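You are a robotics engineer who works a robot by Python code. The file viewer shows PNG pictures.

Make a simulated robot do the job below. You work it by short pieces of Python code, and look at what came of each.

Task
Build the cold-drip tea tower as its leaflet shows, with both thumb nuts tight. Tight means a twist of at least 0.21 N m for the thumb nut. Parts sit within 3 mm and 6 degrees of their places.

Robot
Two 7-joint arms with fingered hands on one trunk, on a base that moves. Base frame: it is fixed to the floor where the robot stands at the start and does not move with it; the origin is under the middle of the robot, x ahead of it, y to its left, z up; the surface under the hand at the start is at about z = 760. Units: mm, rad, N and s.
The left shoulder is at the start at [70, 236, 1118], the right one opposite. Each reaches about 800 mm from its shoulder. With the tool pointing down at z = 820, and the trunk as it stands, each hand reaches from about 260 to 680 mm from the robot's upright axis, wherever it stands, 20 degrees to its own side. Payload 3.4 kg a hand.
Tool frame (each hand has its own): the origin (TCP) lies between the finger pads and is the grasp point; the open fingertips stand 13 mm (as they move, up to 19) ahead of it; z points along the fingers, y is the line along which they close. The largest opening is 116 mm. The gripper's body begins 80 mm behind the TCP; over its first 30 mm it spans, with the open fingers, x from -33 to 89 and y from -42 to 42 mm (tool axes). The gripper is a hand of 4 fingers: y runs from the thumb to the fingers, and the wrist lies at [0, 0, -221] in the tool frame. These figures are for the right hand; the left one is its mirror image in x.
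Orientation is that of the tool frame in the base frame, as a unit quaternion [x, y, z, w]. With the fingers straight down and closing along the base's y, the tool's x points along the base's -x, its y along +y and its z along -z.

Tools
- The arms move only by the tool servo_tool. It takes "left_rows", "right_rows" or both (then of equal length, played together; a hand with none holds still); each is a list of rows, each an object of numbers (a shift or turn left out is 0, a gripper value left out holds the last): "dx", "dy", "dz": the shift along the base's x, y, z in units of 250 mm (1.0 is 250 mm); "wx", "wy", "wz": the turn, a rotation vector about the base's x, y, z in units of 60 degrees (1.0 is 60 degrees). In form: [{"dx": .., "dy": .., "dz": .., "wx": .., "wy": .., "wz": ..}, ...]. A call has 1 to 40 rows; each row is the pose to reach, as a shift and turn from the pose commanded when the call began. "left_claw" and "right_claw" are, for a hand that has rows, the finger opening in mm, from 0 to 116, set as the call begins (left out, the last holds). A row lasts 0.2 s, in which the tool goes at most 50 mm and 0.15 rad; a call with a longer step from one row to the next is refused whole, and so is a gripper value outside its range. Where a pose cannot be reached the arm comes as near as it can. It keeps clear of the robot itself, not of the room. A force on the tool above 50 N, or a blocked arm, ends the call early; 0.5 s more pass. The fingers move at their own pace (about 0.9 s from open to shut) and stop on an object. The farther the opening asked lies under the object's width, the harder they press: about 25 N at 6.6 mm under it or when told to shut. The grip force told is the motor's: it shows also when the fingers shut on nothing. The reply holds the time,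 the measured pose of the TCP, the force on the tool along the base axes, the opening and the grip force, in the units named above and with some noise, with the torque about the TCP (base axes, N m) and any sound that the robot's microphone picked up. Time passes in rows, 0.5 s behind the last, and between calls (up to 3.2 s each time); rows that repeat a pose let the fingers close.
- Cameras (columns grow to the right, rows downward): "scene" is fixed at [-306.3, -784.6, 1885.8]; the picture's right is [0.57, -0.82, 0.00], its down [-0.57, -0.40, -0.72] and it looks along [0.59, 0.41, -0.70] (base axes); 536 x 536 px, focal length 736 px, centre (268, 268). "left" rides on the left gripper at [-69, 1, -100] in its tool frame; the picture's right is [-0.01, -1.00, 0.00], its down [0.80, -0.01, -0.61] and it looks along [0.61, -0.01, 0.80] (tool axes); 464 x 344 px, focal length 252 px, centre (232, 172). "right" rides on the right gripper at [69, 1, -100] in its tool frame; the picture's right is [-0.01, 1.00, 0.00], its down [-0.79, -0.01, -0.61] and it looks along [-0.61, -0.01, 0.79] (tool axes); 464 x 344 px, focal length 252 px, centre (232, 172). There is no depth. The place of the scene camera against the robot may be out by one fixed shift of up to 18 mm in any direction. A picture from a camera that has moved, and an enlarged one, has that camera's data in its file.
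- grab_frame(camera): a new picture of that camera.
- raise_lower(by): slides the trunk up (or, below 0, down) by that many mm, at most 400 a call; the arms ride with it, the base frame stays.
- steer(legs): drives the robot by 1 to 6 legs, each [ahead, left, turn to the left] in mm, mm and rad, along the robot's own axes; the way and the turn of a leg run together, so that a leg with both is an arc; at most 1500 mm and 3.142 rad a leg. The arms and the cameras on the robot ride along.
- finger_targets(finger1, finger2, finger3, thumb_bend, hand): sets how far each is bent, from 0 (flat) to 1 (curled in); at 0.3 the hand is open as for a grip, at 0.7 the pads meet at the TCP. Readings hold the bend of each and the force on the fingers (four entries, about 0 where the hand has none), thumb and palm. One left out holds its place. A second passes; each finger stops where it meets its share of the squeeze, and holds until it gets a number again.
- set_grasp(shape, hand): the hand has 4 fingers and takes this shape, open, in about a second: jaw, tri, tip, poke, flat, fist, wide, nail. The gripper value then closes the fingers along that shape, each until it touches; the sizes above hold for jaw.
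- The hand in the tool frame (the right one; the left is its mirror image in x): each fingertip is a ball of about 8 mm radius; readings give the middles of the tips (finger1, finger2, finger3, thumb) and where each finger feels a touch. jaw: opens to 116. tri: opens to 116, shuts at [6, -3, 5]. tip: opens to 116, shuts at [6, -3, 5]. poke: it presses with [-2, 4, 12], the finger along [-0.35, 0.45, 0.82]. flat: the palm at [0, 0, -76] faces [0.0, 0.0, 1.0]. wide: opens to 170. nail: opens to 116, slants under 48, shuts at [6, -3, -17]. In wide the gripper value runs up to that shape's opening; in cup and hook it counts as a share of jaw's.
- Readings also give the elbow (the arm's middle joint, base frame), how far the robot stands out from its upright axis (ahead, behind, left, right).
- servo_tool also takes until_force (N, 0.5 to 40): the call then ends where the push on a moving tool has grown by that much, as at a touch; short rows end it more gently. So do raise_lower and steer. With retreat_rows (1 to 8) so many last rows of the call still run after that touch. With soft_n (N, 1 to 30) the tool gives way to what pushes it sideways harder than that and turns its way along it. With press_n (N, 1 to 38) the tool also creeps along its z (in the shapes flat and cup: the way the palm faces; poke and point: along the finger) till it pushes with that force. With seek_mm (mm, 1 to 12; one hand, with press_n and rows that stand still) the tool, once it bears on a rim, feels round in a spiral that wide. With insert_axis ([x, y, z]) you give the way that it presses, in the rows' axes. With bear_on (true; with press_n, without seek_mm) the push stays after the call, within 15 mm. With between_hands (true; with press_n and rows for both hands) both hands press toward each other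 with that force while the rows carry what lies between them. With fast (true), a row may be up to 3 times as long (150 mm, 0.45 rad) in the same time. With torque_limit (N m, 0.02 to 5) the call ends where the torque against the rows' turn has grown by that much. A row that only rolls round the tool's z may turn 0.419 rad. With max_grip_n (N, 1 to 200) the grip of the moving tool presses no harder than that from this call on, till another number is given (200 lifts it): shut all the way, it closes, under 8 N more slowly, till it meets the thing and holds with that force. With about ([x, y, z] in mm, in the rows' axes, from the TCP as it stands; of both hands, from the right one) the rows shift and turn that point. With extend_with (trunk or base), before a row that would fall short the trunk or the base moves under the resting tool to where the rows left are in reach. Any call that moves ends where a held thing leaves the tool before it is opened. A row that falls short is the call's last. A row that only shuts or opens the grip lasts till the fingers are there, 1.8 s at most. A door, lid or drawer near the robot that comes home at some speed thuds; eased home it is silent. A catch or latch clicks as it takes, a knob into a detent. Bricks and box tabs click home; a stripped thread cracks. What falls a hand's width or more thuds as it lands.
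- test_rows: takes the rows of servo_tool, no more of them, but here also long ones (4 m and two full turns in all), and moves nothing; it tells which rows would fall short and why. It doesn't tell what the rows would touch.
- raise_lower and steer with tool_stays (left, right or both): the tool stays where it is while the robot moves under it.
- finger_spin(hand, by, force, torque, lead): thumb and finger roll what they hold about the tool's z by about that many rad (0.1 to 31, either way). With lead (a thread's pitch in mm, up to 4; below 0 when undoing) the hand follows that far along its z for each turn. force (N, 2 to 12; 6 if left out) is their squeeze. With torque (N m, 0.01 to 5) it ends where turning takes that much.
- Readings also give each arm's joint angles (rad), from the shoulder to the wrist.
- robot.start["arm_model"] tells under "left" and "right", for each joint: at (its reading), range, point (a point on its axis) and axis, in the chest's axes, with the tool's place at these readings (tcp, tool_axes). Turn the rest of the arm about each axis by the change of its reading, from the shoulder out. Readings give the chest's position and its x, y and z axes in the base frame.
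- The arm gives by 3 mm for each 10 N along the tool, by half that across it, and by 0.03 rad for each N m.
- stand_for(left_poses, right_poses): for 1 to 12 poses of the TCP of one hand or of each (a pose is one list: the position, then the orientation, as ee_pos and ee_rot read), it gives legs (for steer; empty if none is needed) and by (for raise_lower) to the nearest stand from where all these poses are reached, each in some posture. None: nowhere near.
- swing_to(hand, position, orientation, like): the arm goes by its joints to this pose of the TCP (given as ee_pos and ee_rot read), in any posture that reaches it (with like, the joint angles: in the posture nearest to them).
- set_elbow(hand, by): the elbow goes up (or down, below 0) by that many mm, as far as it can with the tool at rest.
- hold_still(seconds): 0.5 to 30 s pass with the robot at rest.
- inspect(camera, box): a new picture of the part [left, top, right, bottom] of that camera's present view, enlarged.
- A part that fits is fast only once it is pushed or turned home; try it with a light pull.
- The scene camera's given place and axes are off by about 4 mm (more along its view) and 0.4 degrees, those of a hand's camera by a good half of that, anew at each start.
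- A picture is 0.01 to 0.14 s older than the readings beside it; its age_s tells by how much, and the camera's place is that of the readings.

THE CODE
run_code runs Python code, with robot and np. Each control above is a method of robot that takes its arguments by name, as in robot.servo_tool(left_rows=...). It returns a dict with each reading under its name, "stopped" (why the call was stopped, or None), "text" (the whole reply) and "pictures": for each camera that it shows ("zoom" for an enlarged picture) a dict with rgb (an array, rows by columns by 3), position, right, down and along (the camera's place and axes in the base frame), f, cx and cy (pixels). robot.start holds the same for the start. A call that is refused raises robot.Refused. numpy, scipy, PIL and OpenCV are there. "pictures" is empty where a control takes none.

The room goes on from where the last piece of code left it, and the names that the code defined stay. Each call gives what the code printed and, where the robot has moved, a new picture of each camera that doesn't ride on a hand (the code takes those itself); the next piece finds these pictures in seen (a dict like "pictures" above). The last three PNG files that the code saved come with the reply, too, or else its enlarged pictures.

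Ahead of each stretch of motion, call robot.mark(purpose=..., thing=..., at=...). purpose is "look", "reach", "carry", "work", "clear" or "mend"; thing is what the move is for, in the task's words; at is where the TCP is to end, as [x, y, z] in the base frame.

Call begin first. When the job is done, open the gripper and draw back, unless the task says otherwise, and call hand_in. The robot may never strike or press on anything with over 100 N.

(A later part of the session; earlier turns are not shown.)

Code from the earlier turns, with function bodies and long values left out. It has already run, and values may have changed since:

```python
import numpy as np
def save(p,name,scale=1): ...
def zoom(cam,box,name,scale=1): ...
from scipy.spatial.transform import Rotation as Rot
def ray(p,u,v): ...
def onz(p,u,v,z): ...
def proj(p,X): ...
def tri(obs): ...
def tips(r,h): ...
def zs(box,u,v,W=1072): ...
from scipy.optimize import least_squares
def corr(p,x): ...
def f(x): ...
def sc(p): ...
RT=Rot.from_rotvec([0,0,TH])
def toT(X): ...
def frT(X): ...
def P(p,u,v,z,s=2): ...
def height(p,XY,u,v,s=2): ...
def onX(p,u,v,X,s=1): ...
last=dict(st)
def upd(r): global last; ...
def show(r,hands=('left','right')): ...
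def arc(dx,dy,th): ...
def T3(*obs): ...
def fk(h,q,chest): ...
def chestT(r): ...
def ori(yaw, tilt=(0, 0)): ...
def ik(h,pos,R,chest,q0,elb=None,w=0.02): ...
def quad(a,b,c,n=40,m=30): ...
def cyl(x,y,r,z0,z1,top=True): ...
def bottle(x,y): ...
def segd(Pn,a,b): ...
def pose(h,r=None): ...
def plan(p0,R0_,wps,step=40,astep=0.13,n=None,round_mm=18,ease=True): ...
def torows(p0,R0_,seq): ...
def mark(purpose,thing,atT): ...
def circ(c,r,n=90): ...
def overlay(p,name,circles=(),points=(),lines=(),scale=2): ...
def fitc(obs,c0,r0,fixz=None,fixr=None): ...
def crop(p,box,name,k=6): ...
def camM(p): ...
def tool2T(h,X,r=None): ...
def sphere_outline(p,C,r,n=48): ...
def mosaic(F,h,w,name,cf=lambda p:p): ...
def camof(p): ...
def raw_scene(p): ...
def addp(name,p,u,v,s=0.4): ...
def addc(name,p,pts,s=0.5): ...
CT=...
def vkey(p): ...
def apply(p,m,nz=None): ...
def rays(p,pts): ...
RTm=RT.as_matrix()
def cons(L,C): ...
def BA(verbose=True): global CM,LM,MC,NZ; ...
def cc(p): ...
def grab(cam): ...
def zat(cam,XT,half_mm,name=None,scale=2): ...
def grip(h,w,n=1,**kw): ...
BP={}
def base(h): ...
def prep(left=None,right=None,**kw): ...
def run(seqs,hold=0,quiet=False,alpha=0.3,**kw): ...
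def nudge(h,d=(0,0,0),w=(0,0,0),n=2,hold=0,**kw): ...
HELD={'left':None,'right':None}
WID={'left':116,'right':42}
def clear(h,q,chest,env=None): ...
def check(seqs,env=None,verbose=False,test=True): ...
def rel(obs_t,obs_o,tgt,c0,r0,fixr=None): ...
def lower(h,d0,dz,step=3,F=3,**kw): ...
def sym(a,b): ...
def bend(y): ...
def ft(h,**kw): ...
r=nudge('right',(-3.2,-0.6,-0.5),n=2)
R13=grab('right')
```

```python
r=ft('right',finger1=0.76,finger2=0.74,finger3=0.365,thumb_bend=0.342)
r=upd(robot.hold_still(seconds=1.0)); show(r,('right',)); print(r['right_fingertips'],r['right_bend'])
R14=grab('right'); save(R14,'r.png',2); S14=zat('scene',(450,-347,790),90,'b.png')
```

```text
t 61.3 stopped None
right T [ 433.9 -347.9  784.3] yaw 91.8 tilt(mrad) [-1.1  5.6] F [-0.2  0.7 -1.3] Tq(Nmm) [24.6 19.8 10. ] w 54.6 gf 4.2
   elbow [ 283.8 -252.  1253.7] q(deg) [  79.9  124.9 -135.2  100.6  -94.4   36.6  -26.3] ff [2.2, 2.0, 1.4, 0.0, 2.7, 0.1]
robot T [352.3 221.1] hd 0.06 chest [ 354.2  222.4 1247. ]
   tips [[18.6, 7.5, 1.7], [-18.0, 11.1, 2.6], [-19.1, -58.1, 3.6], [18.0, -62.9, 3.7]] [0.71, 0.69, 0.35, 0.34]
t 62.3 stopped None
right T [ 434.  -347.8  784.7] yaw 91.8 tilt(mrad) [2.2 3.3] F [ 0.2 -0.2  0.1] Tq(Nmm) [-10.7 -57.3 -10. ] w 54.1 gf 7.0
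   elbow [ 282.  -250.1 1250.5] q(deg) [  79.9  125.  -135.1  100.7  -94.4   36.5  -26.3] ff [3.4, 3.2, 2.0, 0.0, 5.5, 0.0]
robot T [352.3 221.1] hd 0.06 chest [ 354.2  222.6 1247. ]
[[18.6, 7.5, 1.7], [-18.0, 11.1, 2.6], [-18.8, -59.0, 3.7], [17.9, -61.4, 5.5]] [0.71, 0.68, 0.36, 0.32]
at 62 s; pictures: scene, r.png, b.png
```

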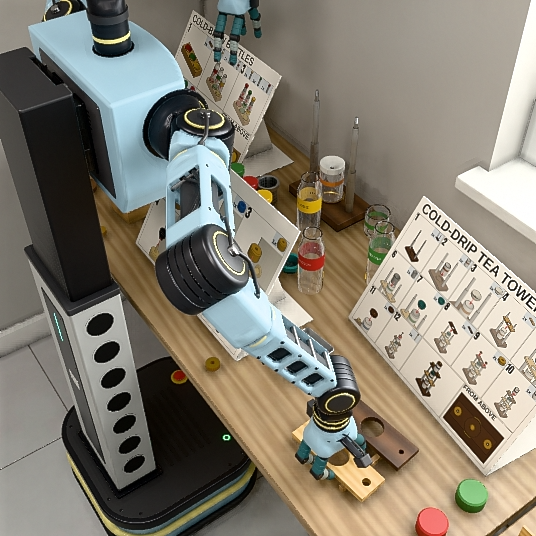

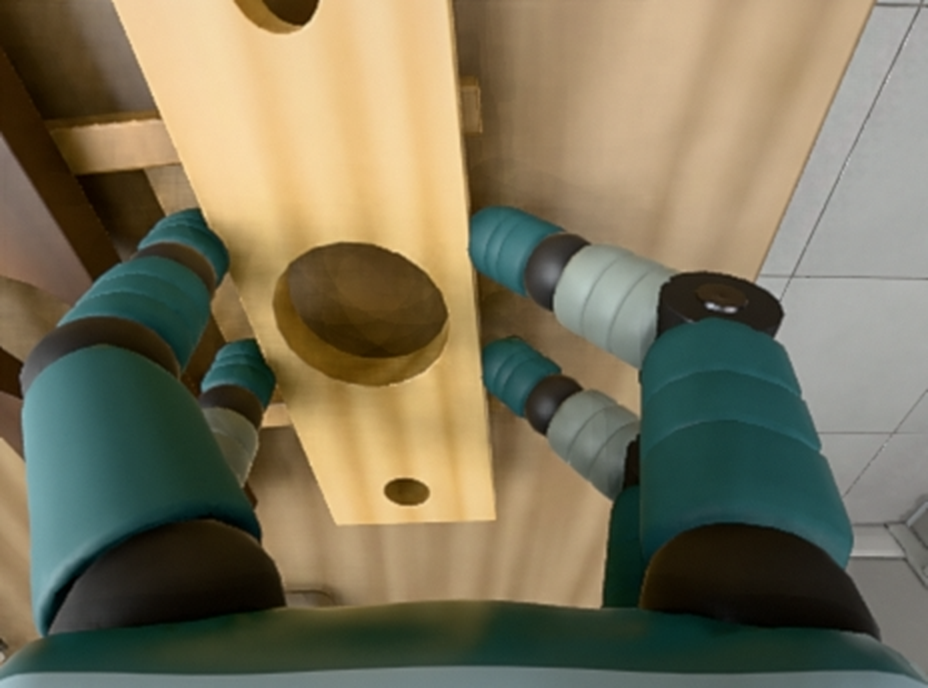

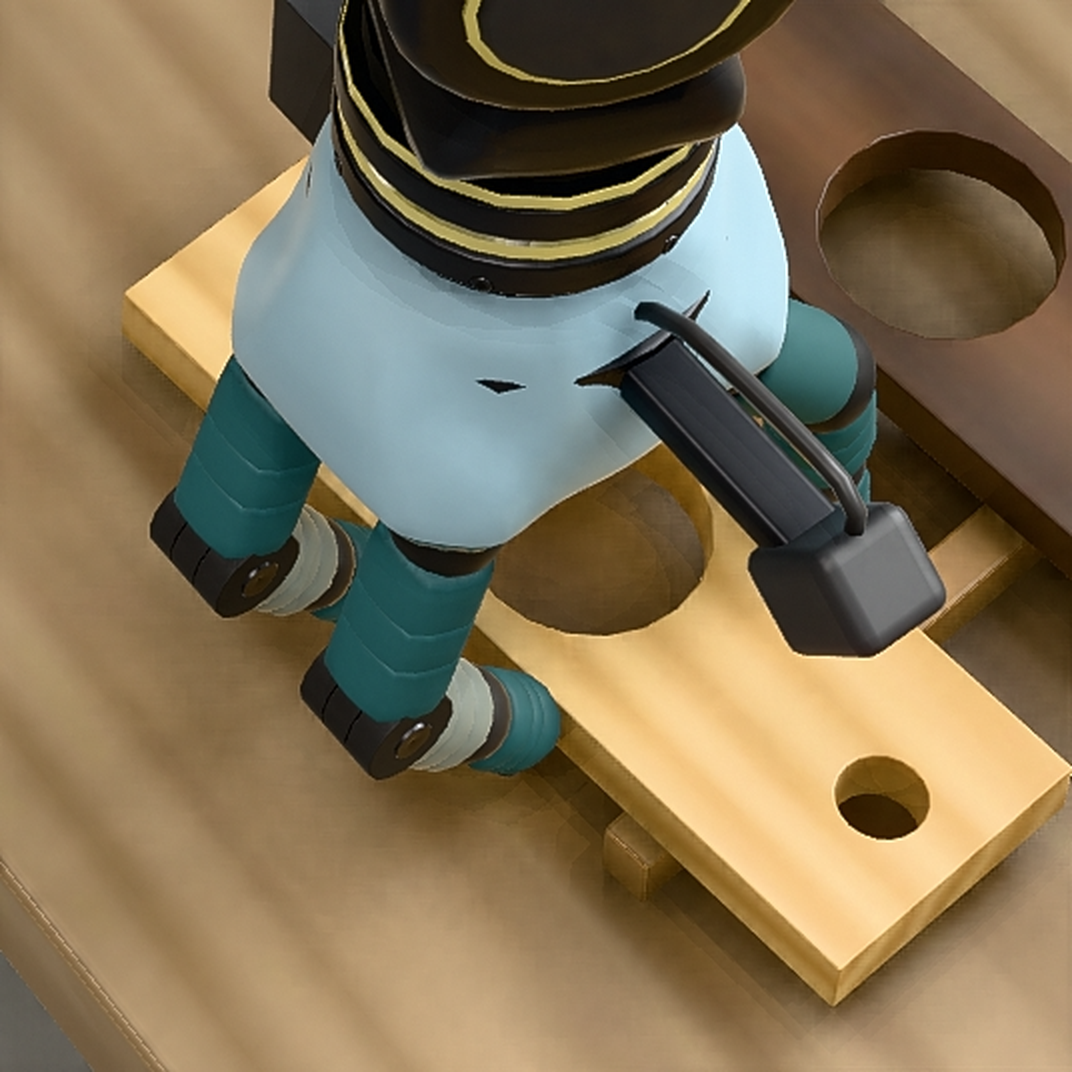

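```python
mark('mend','light wooden shelf',(434,-348,780.5))
r=ft('right',finger1=0.67,finger2=0.645,finger3=0.335,thumb_bend=0.31)
BP.pop('right',None)
r=nudge('right',(0,0,-4.2),n=2,max_grip_n=22)
```

```text
t 63.2 stopped None
right T [ 433.8 -347.8  784.5] yaw 91.7 tilt(mrad) [-1.1  5.5] F [ 0.3 -0.2 -0.4] Tq(Nmm) [  0.   0. -10.] w 59.6 gf 0.3
   elbow [ 280.9 -250.2 1251.4] q(deg) [  79.9  125.  -135.1  100.6  -94.4   36.6  -26.3] ff [0.0, 0.0, 0.0, 0.0, 0.2, 0.0]
robot T [352.2 221. ] hd 0.06 chest [ 354.2  222.5 1247. ]
   tips [[19.3, 11.6, 2.1], [-18.8, 16.5, 2.8], [-19.8, -59.5, 5.5], [16.4, -62.7, 6.0]] [0.68, 0.64, 0.34, 0.31]
t 64.0 stopped None
right T [ 433.1 -348.2  780.4] yaw 91.7 tilt(mrad) [-1.1  5.5] F [-0.7  0.6  0.8] Tq(Nmm) [-3.5  9.4 20. ] w 59.6 gf 0.3
   elbow [ 282.9 -249.4 1250.7] q(deg) [  80.5  124.3 -136.2   99.9  -94.2   35.9  -26.3] ff [0.0, 0.1, 0.0, 0.0, 0.2, 0.0]
robot T [352.3 221.1] hd 0.06 chest [ 354.2  222.4 1247. ]
  >> right joints allow a turn about the tool's z of: [3.491, -2.443]
at 64 s; pictures: scene
```

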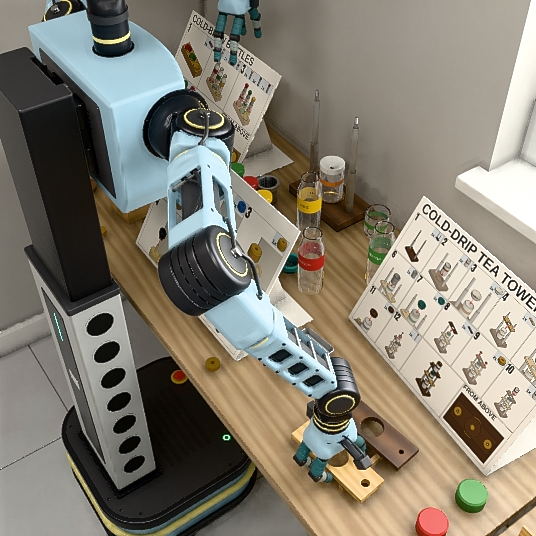

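```python
r=ft('right',finger1=0.75,finger2=0.725,finger3=0.40,thumb_bend=0.375)
r=upd(robot.hold_still(seconds=0.5)); show(r,('right',)); print(r['right_fingertips'],r['right_bend'])
R14=grab('right'); save(R14,'r.png',2); S14=zat('scene',(450,-347,790),90,'b.png')
```

```text
t 65.3 stopped None
right T [ 434.7 -348.4  781.4] yaw 91.8 tilt(mrad) [-2.2  3.9] F [ 0.7 -0.6  2. ] Tq(Nmm) [ 1.3 53.8 30. ] w 52.1 gf 12.9
   elbow [ 282.9 -249.4 1250.7] q(deg) [  80.4  124.3 -136.1   99.9  -94.3   36.   -26.2] ff [7.2, 5.2, 2.3, 0.1, 10.7, 0.0]
robot T [352.3 221.1] hd 0.06 chest [ 354.1  222.8 1247. ]
   tips [[19.2, 10.1, 3.5], [-18.5, 12.0, 6.4], [-18.8, -57.6, 4.5], [19.0, -57.5, 5.0]] [0.69, 0.67, 0.36, 0.37]
t 65.8 stopped None
right T [ 434.7 -348.4  781.4] yaw 91.8 tilt(mrad) [-2.2  3.9] F [ 0.8 -0.1  2.1] Tq(Nmm) [ -4.6  41.  -10. ] w 52.1 gf 12.7
   elbow [ 282.9 -249.4 1250.7] q(deg) [  80.4  124.3 -136.1   99.9  -94.3   36.   -26.2] ff [7.2, 5.2, 2.1, 0.0, 10.7, 0.0]
robot T [352.3 221.1] hd 0.06 chest [ 354.3  222.8 1247. ]
[[19.2, 10.1, 3.5], [-18.5, 12.0, 6.4], [-18.8, -57.6, 4.5], [19.0, -57.5, 5.0]] [0.69, 0.67, 0.36, 0.36]
at 66 s; pictures: scene, r.png, b.png
```

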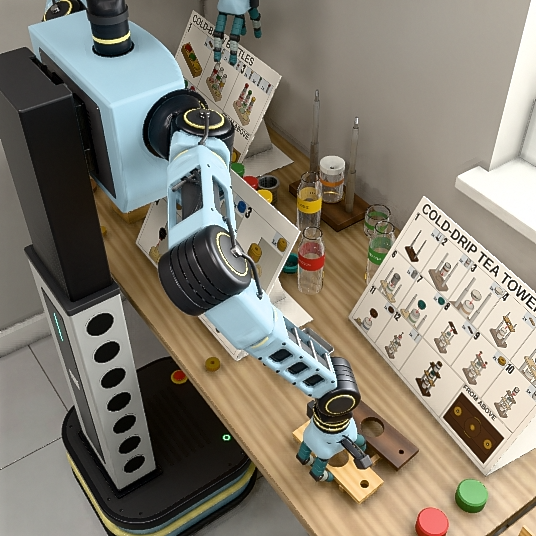

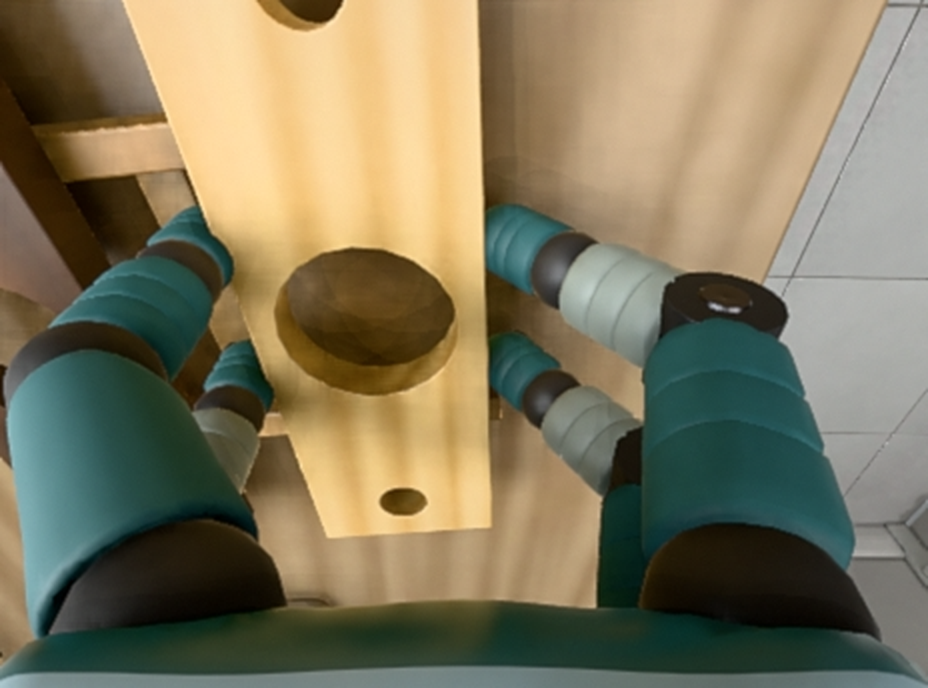

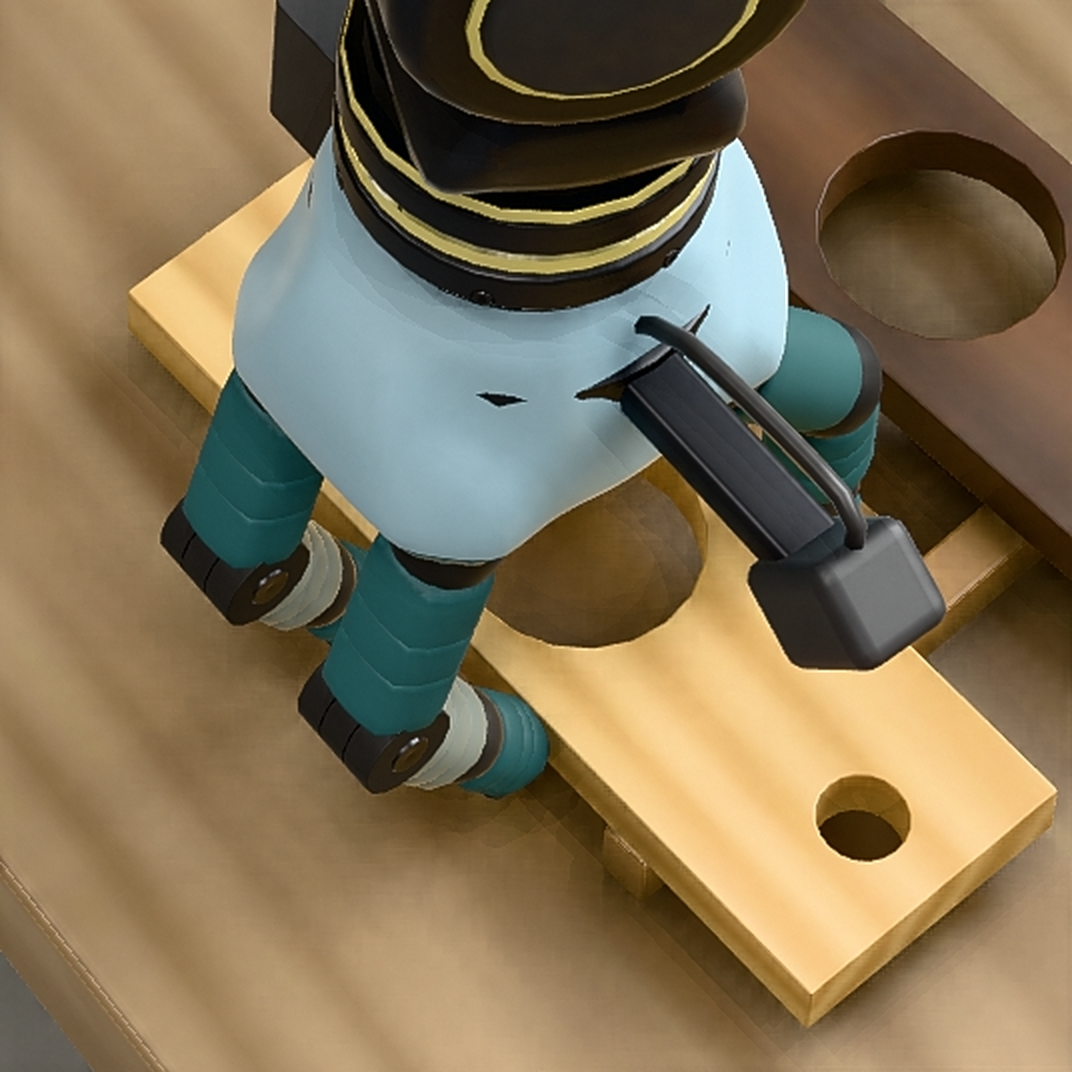

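```python
mark('carry','light wooden shelf',(869,221,908))
BP.pop('right',None); p,R=base('right')
r=run(prep(right=[(p+[0,0,40],None)],step=15)); print(r['right_fingertips'],r['right_bend'])
R15=grab('right'); R15a=zat('right',tool2T('right',[20,-24,-2]),75,'a.png'); S15=zat('scene',(458,-347,820),105,'b.png'); R15b=zat('right',tool2T('right',[-68,-22,-2]),40,'c.png')
```

```text
t 67.3 stopped None
right T [ 434.  -348.3  819.3] yaw 91.8 tilt(mrad) [-2.2  3.9] F [-0.4 -0.  -0.8] Tq(Nmm) [-4.6 41.  10. ] w 52.1 gf 12.4
   elbow [ 266.2 -237.7 1272.2] q(deg) [  75.6  130.1 -126.9  105.8  -93.8   41.6  -27.5] ff [7.7, 4.8, 2.0, 0.1, 10.5, 0.0]
robot T [352.3 221.1] hd 0.06 chest [ 354.1  222.5 1247.4]
  >> right joints allow a turn about the tool's z of: [3.491, -2.443]
[[19.2, 10.1, 3.5], [-18.5, 12.0, 6.4], [-18.8, -57.6, 4.5], [19.0, -57.5, 5.0]] [0.69, 0.67, 0.36, 0.36]
at 67 s; pictures: scene, a.png, b.png, c.png
```

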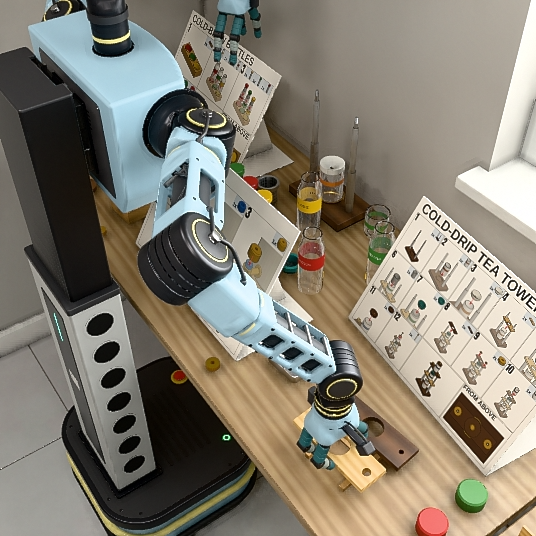

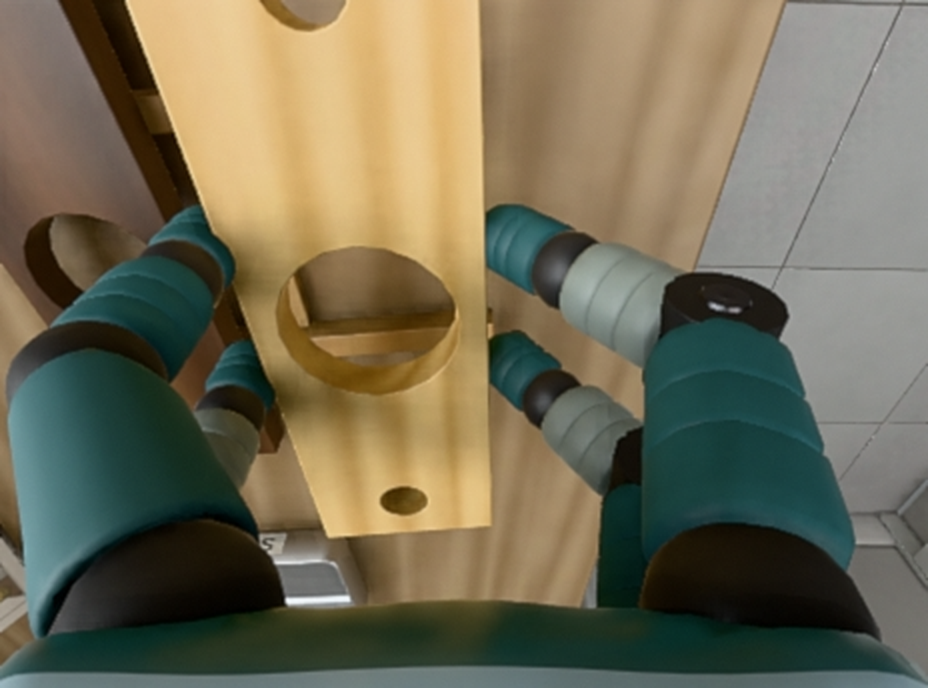

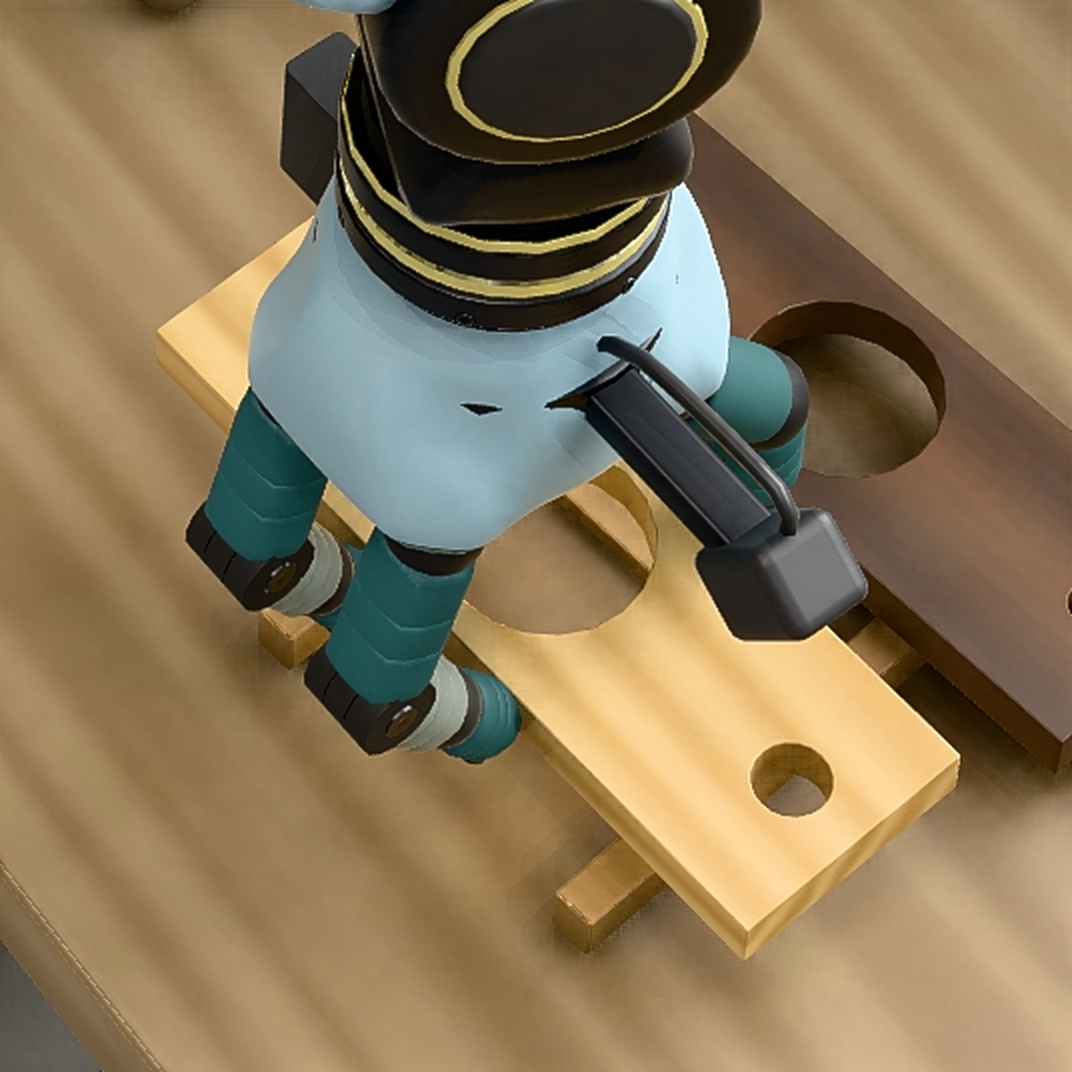

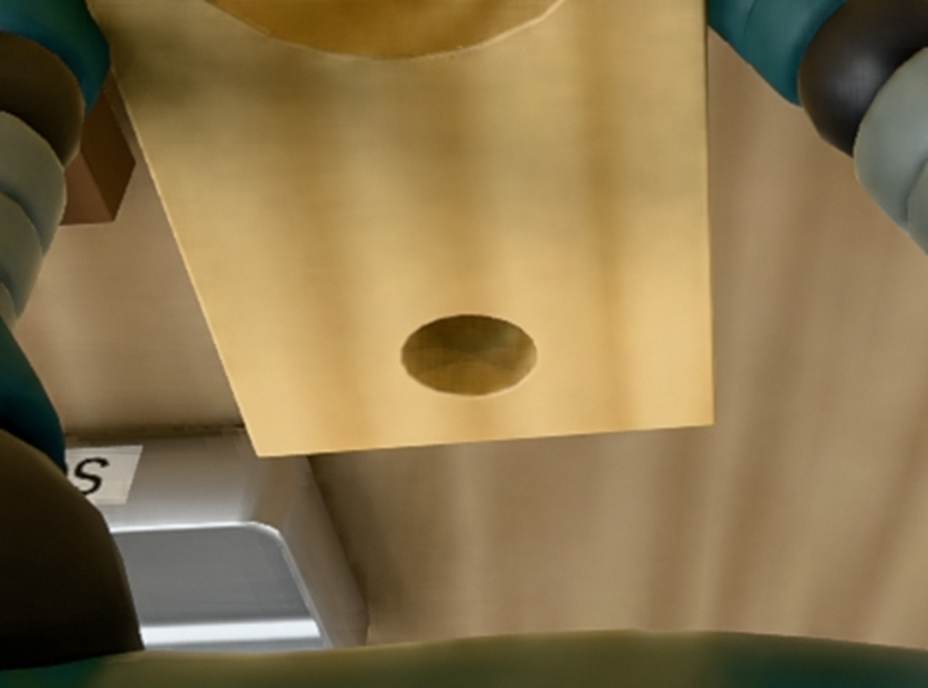

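```python
def shelf_fit(obs,x0,prior=True):
    """local: x along length (toward +Y'), y toward robot (-X'), top face z=0. x=(X,Y,Z,yaw deg,rx,ry mrad)"""
    def RR(x): return Rot.from_rotvec([x[4]*1e-3,x[5]*1e-3,0])*Rot.from_euler('z',x[3],degrees=True)
    def f(x):
        R=RR(x); e=[]; n=R.apply([0,0,1])
        for kind,p,pts,a in obs:
            o,d=rays(p,np.array(pts,float).reshape(-1,2)/2); o=o@RTm; d=d@RTm
            X=o+d*(((x[:3]-o)@n)/(d@n))[:,None]; Lc=R.inv().apply(X-x[:3])
            if kind=='p': e+=list(Lc[0,:2]-a)
            if kind=='c': e+=list(np.hypot(Lc[:,0]-a[0],Lc[:,1])-a[1])
            if kind=='e': e+=list(Lc[:,1]-a)
            if kind=='end': e+=list(Lc[:,0]-a)
        return e+[x[4]/200,x[5]/200]
    s=least_squares(f,x0); print('shelf',np.round(s.x,2).tolist(),'rms %.2f'%np.sqrt(np.mean(s.fun**2)),'max %.2f'%np.abs(s.fun).max()); return s.x[:3],RR(s.x)
a,b,c=cc(R15a),cc(S15),cc(R15b)
obsR=[('p',c,(257,456),(84.4,-27.9)),('p',c,(713,424),(84.4,27.9)),('c',c,[(401,355),(469,314),(537,354),(470,395)],(68,7.58)),
     ('e',a,[(127,0),(200,200),(300,465)],-27.9),('e',a,[(479,0),(484,200),(489,450)],27.9),
     ('c',a,[(276,310),(362,246),(459,320),(378,394)],(0,21.3)),('c',a,[(310,30),(345,10),(270,15)],(-68,7.58))]
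obsS=[('p',b,(156,332),(84.4,27.9)),('p',b,(747,931),(-84.4,27.9)),('p',b,(959,756),(-84.4,-27.9)),('p',b,(792,779),(-68,0))]
sp,sR=shelf_fit(obsR,[457,-347,821,94,0,0]); sp,sR=shelf_fit(obsR+obsS,[457,-347,821,94,0,0])
def pose_from_pic(p):
    h=p['cam']; M=camM(p)@CT[h][1].T; t=np.array(p['position'])-M@CT[h][0]; return toT(t),RT.inv()*Rot.from_matrix(M)
hp,hR=pose_from_pic(R15a); print(hp,pose('right')[0])
SH=(hR.inv().apply(sp-hp),hR.inv()*sR); print('in tool',SH[0],[SH[0]+SH[1].apply([s,0,0]) for s in (-68,68)])
```

```text
shelf [458.35, -348.19, 822.77, 94.0, 10.51, -46.28] rms 0.19 max 0.31
shelf [458.38, -348.09, 822.97, 94.03, 6.9, -42.96] rms 0.23 max 0.45
[ 435.9 -349.1  818.9] [ 434.  -348.3  819.3]
in tool [ -0.4 -22.5  -4.1] [array([ 67.6, -25.2,  -4.1]), array([-68.3, -19.7,  -4. ])]
at 67 s; pictures: none, as the robot has not moved
```

```python
TC=(LM['tipR']+LM['tipL'])/2; PY=np.degrees(np.arctan2(*(LM['tipL']-LM['tipR'])[[1,0]])); print(TC,PY)
def hand_for(SH,pos,R): Rh=R*SH[1].inv(); return np.array(pos)-Rh.apply(SH[0]),Rh
Rs=Rot.from_rotvec([0,-0.012,0])*Rot.from_euler('z',PY,degrees=True)
hp1,hR1=hand_for(SH,[TC[0],TC[1],1078],Rs); print(hp1,hR1.as_matrix()[:,2]*1000)
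HELD['right']=[((75,y-3,2),(-75,y+3,2),12) for y in (-42,-22,-2)]; WID['right']=100
sq=prep(right=[((505,-338,895),None),((625,-255,1050),None),((715,-60,1095),hR1),((815,170,1100),None),(hp1+[0,0,20],None),(hp1,None)],step=42,round_mm=18)
check(sq)
r=run(sq); print(r['right_fingertips'],r['right_bend'])
R16=grab('right'); L16a=zat('left',(893,235,1055),75,'a.png'); S16=zat('scene',(893,200,1050),90,'b.png'); save(R16,'r.png',2)
```

```text
[ 893.   220.8 1041.4] 90.45332559817511
[ 870.4  221.1 1074.7] [ -33.     0.7 -999.5]
right 23 rows; min clear [((19, 'held1', 'posts'), 22, np.float64(0.0)), ((28, 'held0', 'posts'), 21, np.float64(0.0)), ((39, 'held0', 'posts'), 20, np.float64(0.0))] max err 0.0 end q [ 89.   8. -79.  67. -94. 101.  61.] elbow [ 699.  -21. 1247.]
test: ['every row is in reach']
t 73.3 stopped None
right T [ 872.2  220.3 1072.9] yaw 88.0 tilt(mrad) [-33.   -8.2] F [-0.4  0.4 -0.7] Tq(Nmm) [45.8 49.   0. ] w 51.1 gf 12.0
   elbow [ 700.8  -24.7 1263.2] q(deg) [ 92.3   8.7 -84.   68.2 -89.   97.9  62. ] ff [7.5, 4.1, 1.9, 0.1, 9.6, 0.0]
robot T [352.3 221.1] hd 0.06 chest [ 356.9  224.6 1246. ]
  >> right joints allow a turn about the tool's z of: [1.92, -4.014]
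[[19.2, 10.1, 3.5], [-19.2, 11.5, 6.4], [-18.8, -57.6, 4.5], [18.8, -56.1, 5.0]] [0.69, 0.68, 0.36, 0.36]
at 73 s; pictures: scene, a.png, b.png, r.png
```

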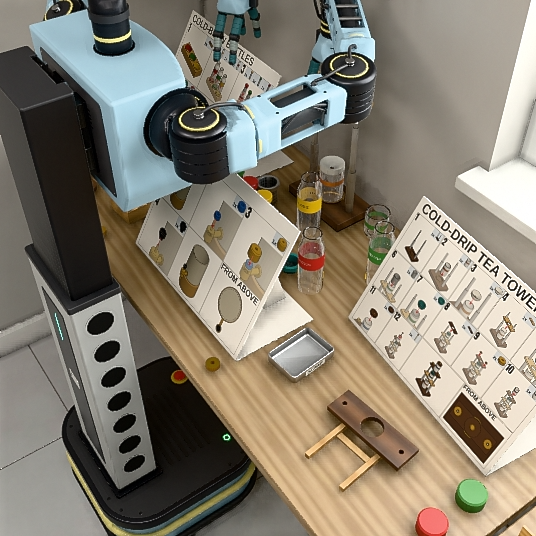

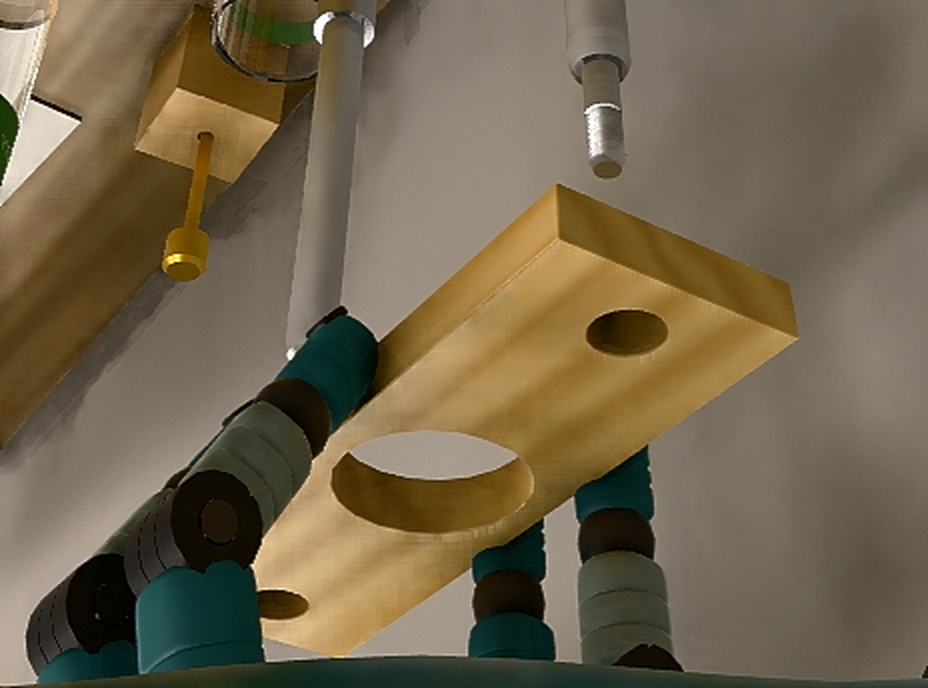

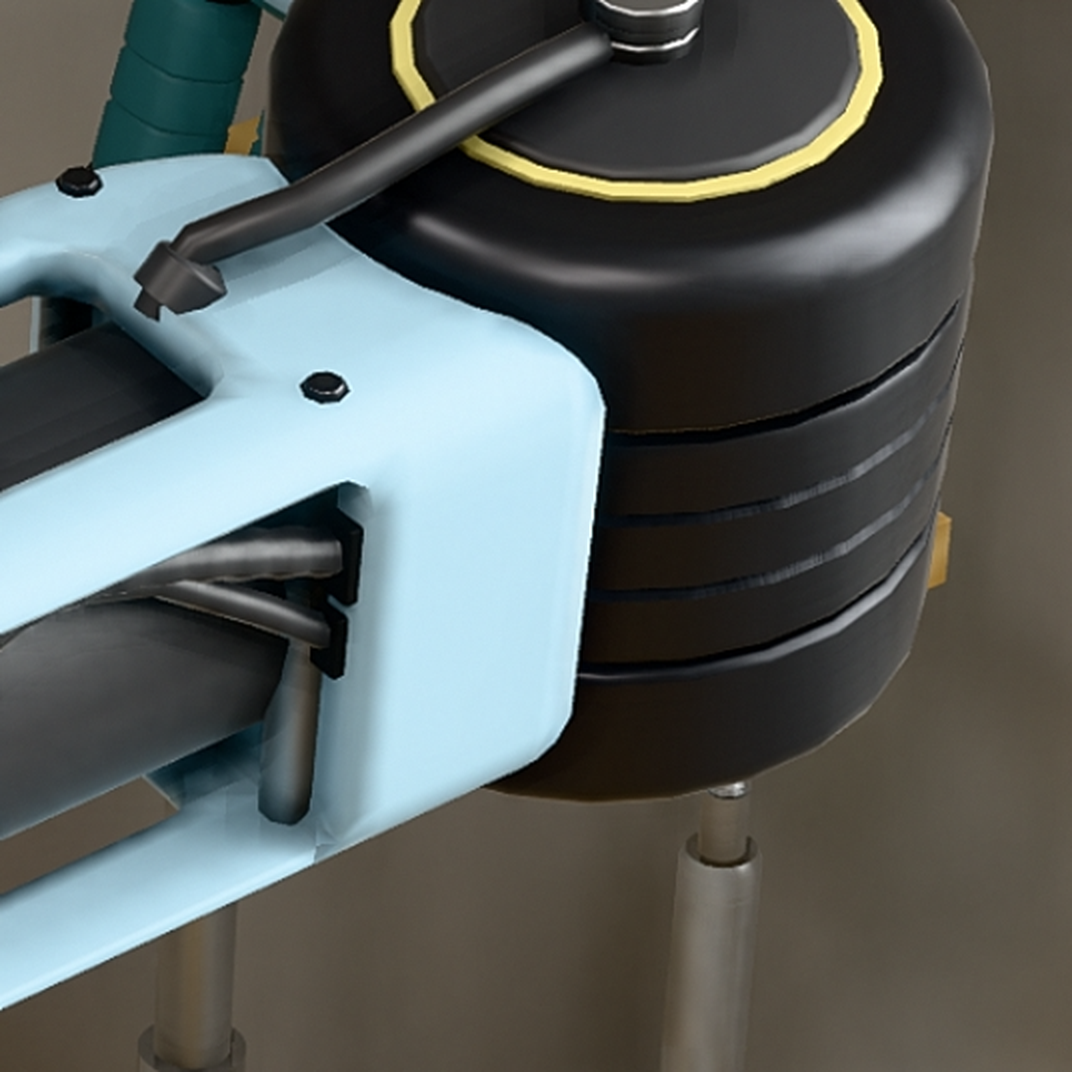

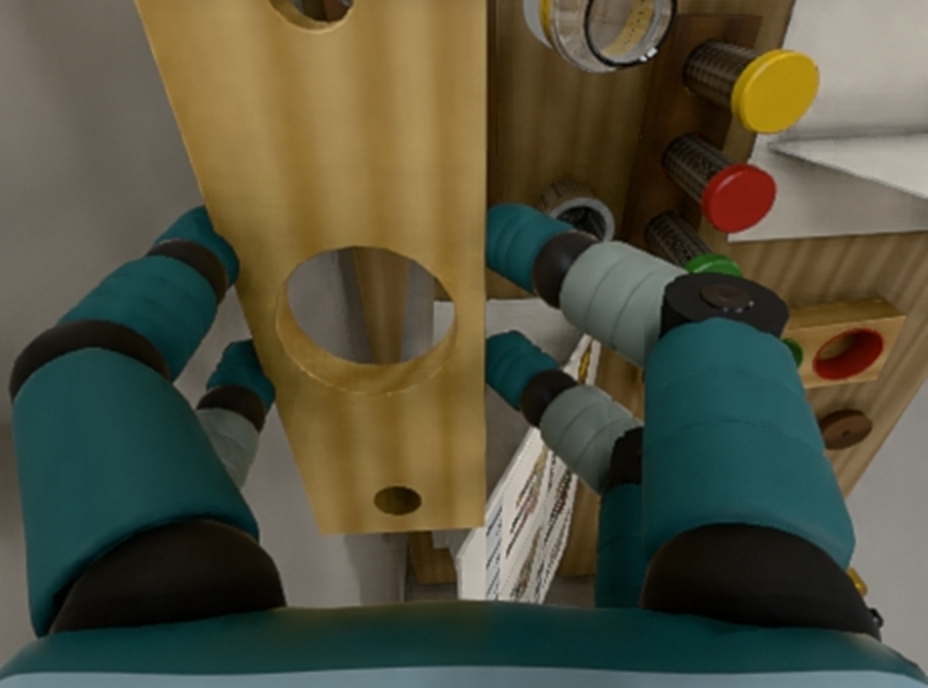

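```python
R16a=zat('right',tool2T('right',[-68,-22,-4]),40,'a.png'); R16b=zat('right',tool2T('right',[55,-22,-4]),30,'b.png'); R16c=zat('right',tool2T('right',[0,-22,-4]),35,'c.png')
```

```text
at 73 s; pictures: a.png, b.png, c.png
```

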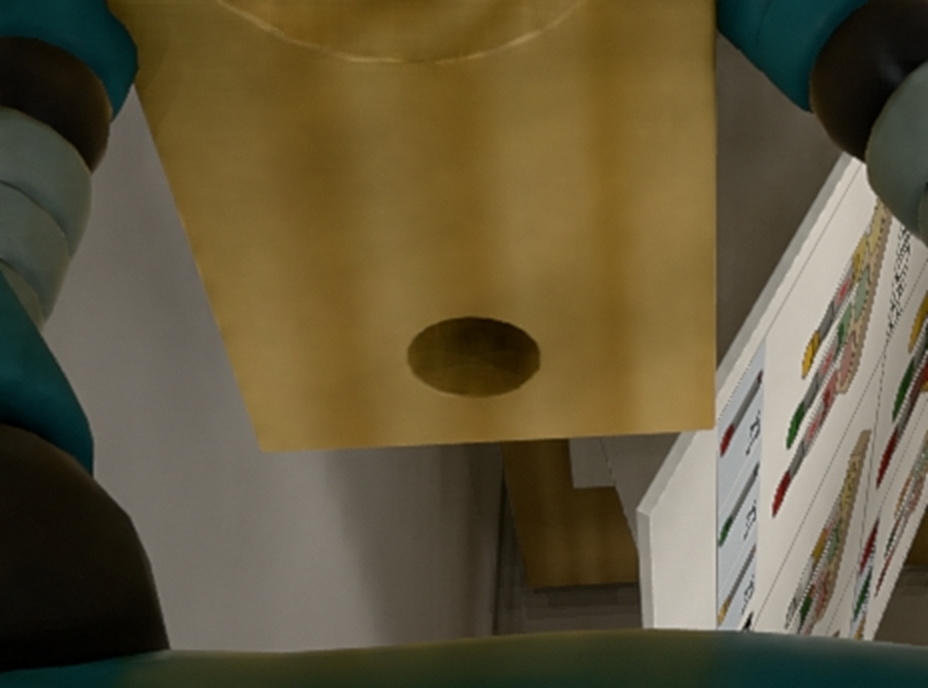

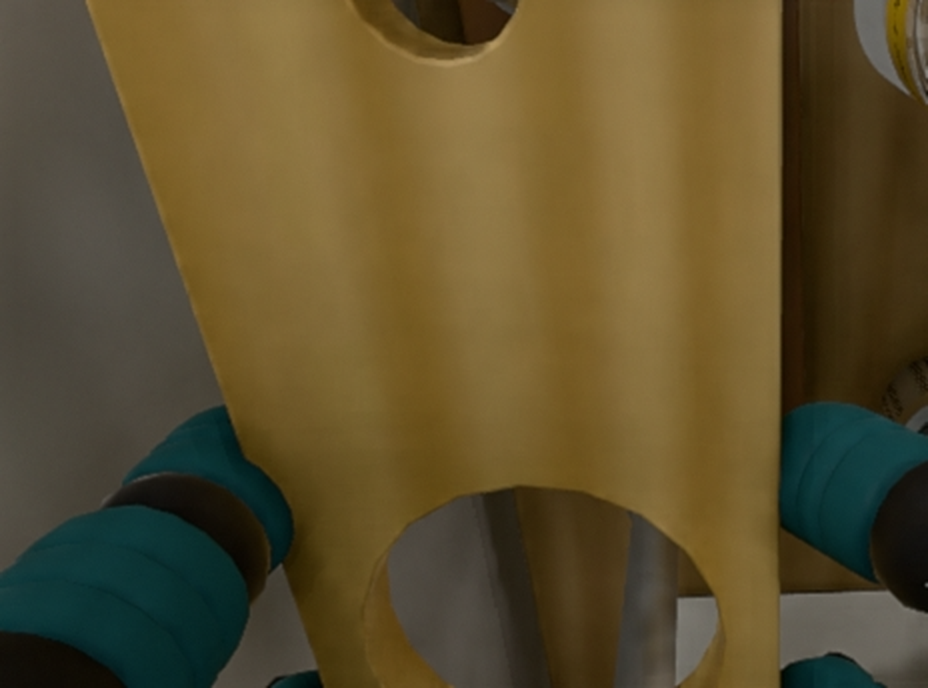

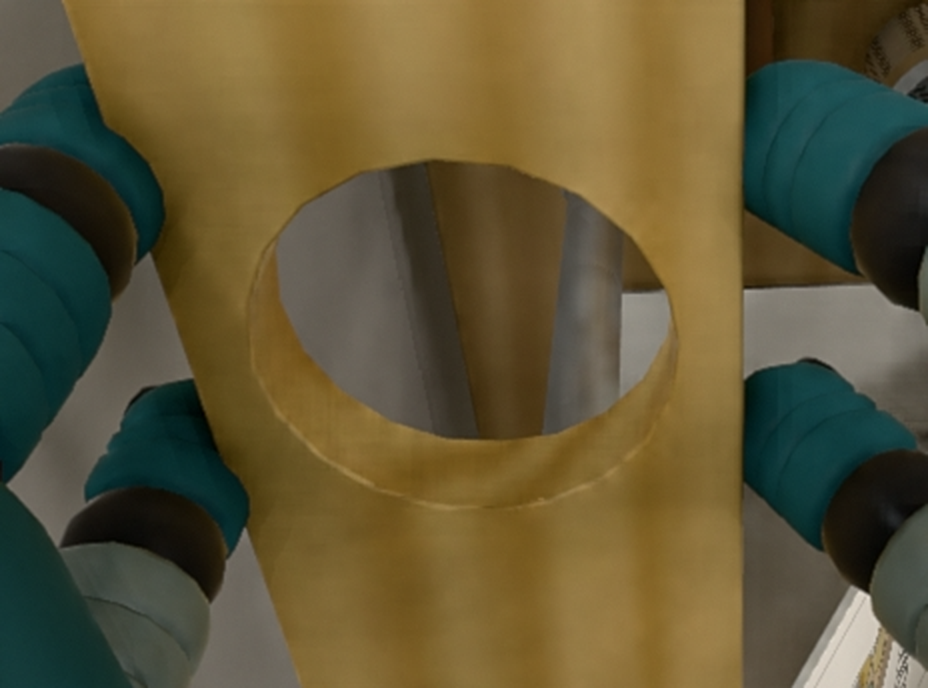

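```python
def reaim(p,marks):
    """shift a corrected picture across its view so that known landmarks fit"""
    q=dict(cc(p)); e=[]
    for X,u,v in marks:
        o,d=ray(q,u/2,v/2); w=frT(np.array(X))-o; e.append(w-d*(w@d))
    e=np.array(e); print('reaim',toT(e).round(1).tolist()); q['position']=q['position']+e.mean(0); return q
a,b,c=cc(R16a),cc(R16b),cc(R16c)
obsR=[('p',a,(262,452),(84.4,-27.9)),('p',a,(714,428),(84.4,27.9)),('c',a,[(407,357),(474,316),(541,356),(474,397)],(68,7.58)),
     ('e',b,[(85,0),(225,400)],-27.9),('e',b,[(783,0),(781,400)],27.9),
     ('c',c,[(248,320),(440,159),(680,340),(485,508)],(0,21.3)),('c',b,[(445,64),(347,0),(520,5),(385,43)],(-68,7.58))]
sp,sR=shelf_fit(obsR,[893,221,1077,90,0,0])
l=reaim(L16a,[(LM['tipL'],607,169),(LM['sh2L'],599,68)])
obsL=[('p',l,(560,239),(84.4,27.9)),('p',l,(798,337),(84.4,-27.9)),('p',l,(627,332),(68,0)),('c',l,[(331,480),(430,431),(535,483),(435,534)],(0,21.3)),('c',l,[(308,604),(278,590),(278,620)],(-68,7.58)),('e',l,[(360,645),(470,565)],-27.9)]
sp2,sR2=shelf_fit(obsL,[893,221,1077,90,0,0])
sp3,sR3=shelf_fit(obsL+obsR,[893,221,1077,90,0,0])
for p_,R_ in ((sp,sR),(sp2,sR2),(sp3,sR3)): print((p_+R_.apply([68,0,0])-LM['tipL']).round(1),(p_+R_.apply([-68,0,0])-LM['tipR']).round(1))
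print(pose_from_pic(R16a)[0],pose('right')[0])
```

```text
shelf [894.2, 220.06, 1076.7, 88.86, -6.68, -12.37] rms 0.17 max 0.30
reaim [[-0.1, -0.1, 0.0], [0.1, -0.2, 0.3]]
shelf [894.07, 218.99, 1077.28, 88.34, -17.11, 5.05] rms 0.33 max 0.86
shelf [893.94, 219.6, 1077.57, 88.71, -13.87, -0.79] rms 0.38 max 1.21
[ 3.1 -0.6 34.9] [-0.7 -0.8 35.8]
[ 3.5 -1.7 34.7] [-1.5 -1.9 37.1]
[ 3.  -1.  35.2] [-1.2 -1.3 37.1]
[ 871.4  220.5 1073.7] [ 872.2  220.3 1072.9]
at 73 s; pictures: none, as the robot has not moved
```

```python
def adjust_lower(h,centre,d,w,dz,step=4,F=3,n0=2,**kw):
    p,R=base(h); Rw=Rot.from_rotvec(np.array(w)*1e-3); seq=[]; n=int(np.ceil(abs(dz)/step)); pm=pose(h)[0]
    for i in range(n):
        a=min(1,(i+1)/n0); Ra=Rot.from_rotvec(np.array(w)*1e-3*a)
        off=Ra.apply(pm-centre)-(pm-centre)+np.array([d[0],d[1],0])*a
        seq.append((p+off+[0,0,-dz*(i+1)/n],Ra*R))
    return run({h:seq},until_force=F,**kw)
r=adjust_lower('right',sp3,(-1.0,1.2),(10,0,30),42,step=4.5,F=3)
R17=grab('right'); L17a=zat('left',(893,240,1030),60,'a.png'); R17a=zat('right',tool2T('right',[-68,-22,-4]),30,'b.png'); R17b=zat('right',tool2T('right',[55,-22,-4]),25,'c.png')
```

```text
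t 75.8 stopped None
right T [ 870.2  221.8 1031.8] yaw 89.6 tilt(mrad) [-33.7   4.1] F [ 0.4 -0.6 -1.1] Tq(Nmm) [ 24.6  19.8 -30. ] w 51.1 gf 11.9
   elbow [ 696.8  -32.6 1241.3] q(deg) [ 88.3   9.6 -86.1  69.8 -91.2  93.5  60.6] ff [7.5, 4.1, 1.9, 0.1, 9.7, 0.0]
robot T [352.3 221.1] hd 0.06 chest [ 356.8  224.5 1246. ]
  >> right joints allow a turn about the tool's z of: [1.92, -4.014]
at 76 s; pictures: scene, a.png, b.png, c.png
```

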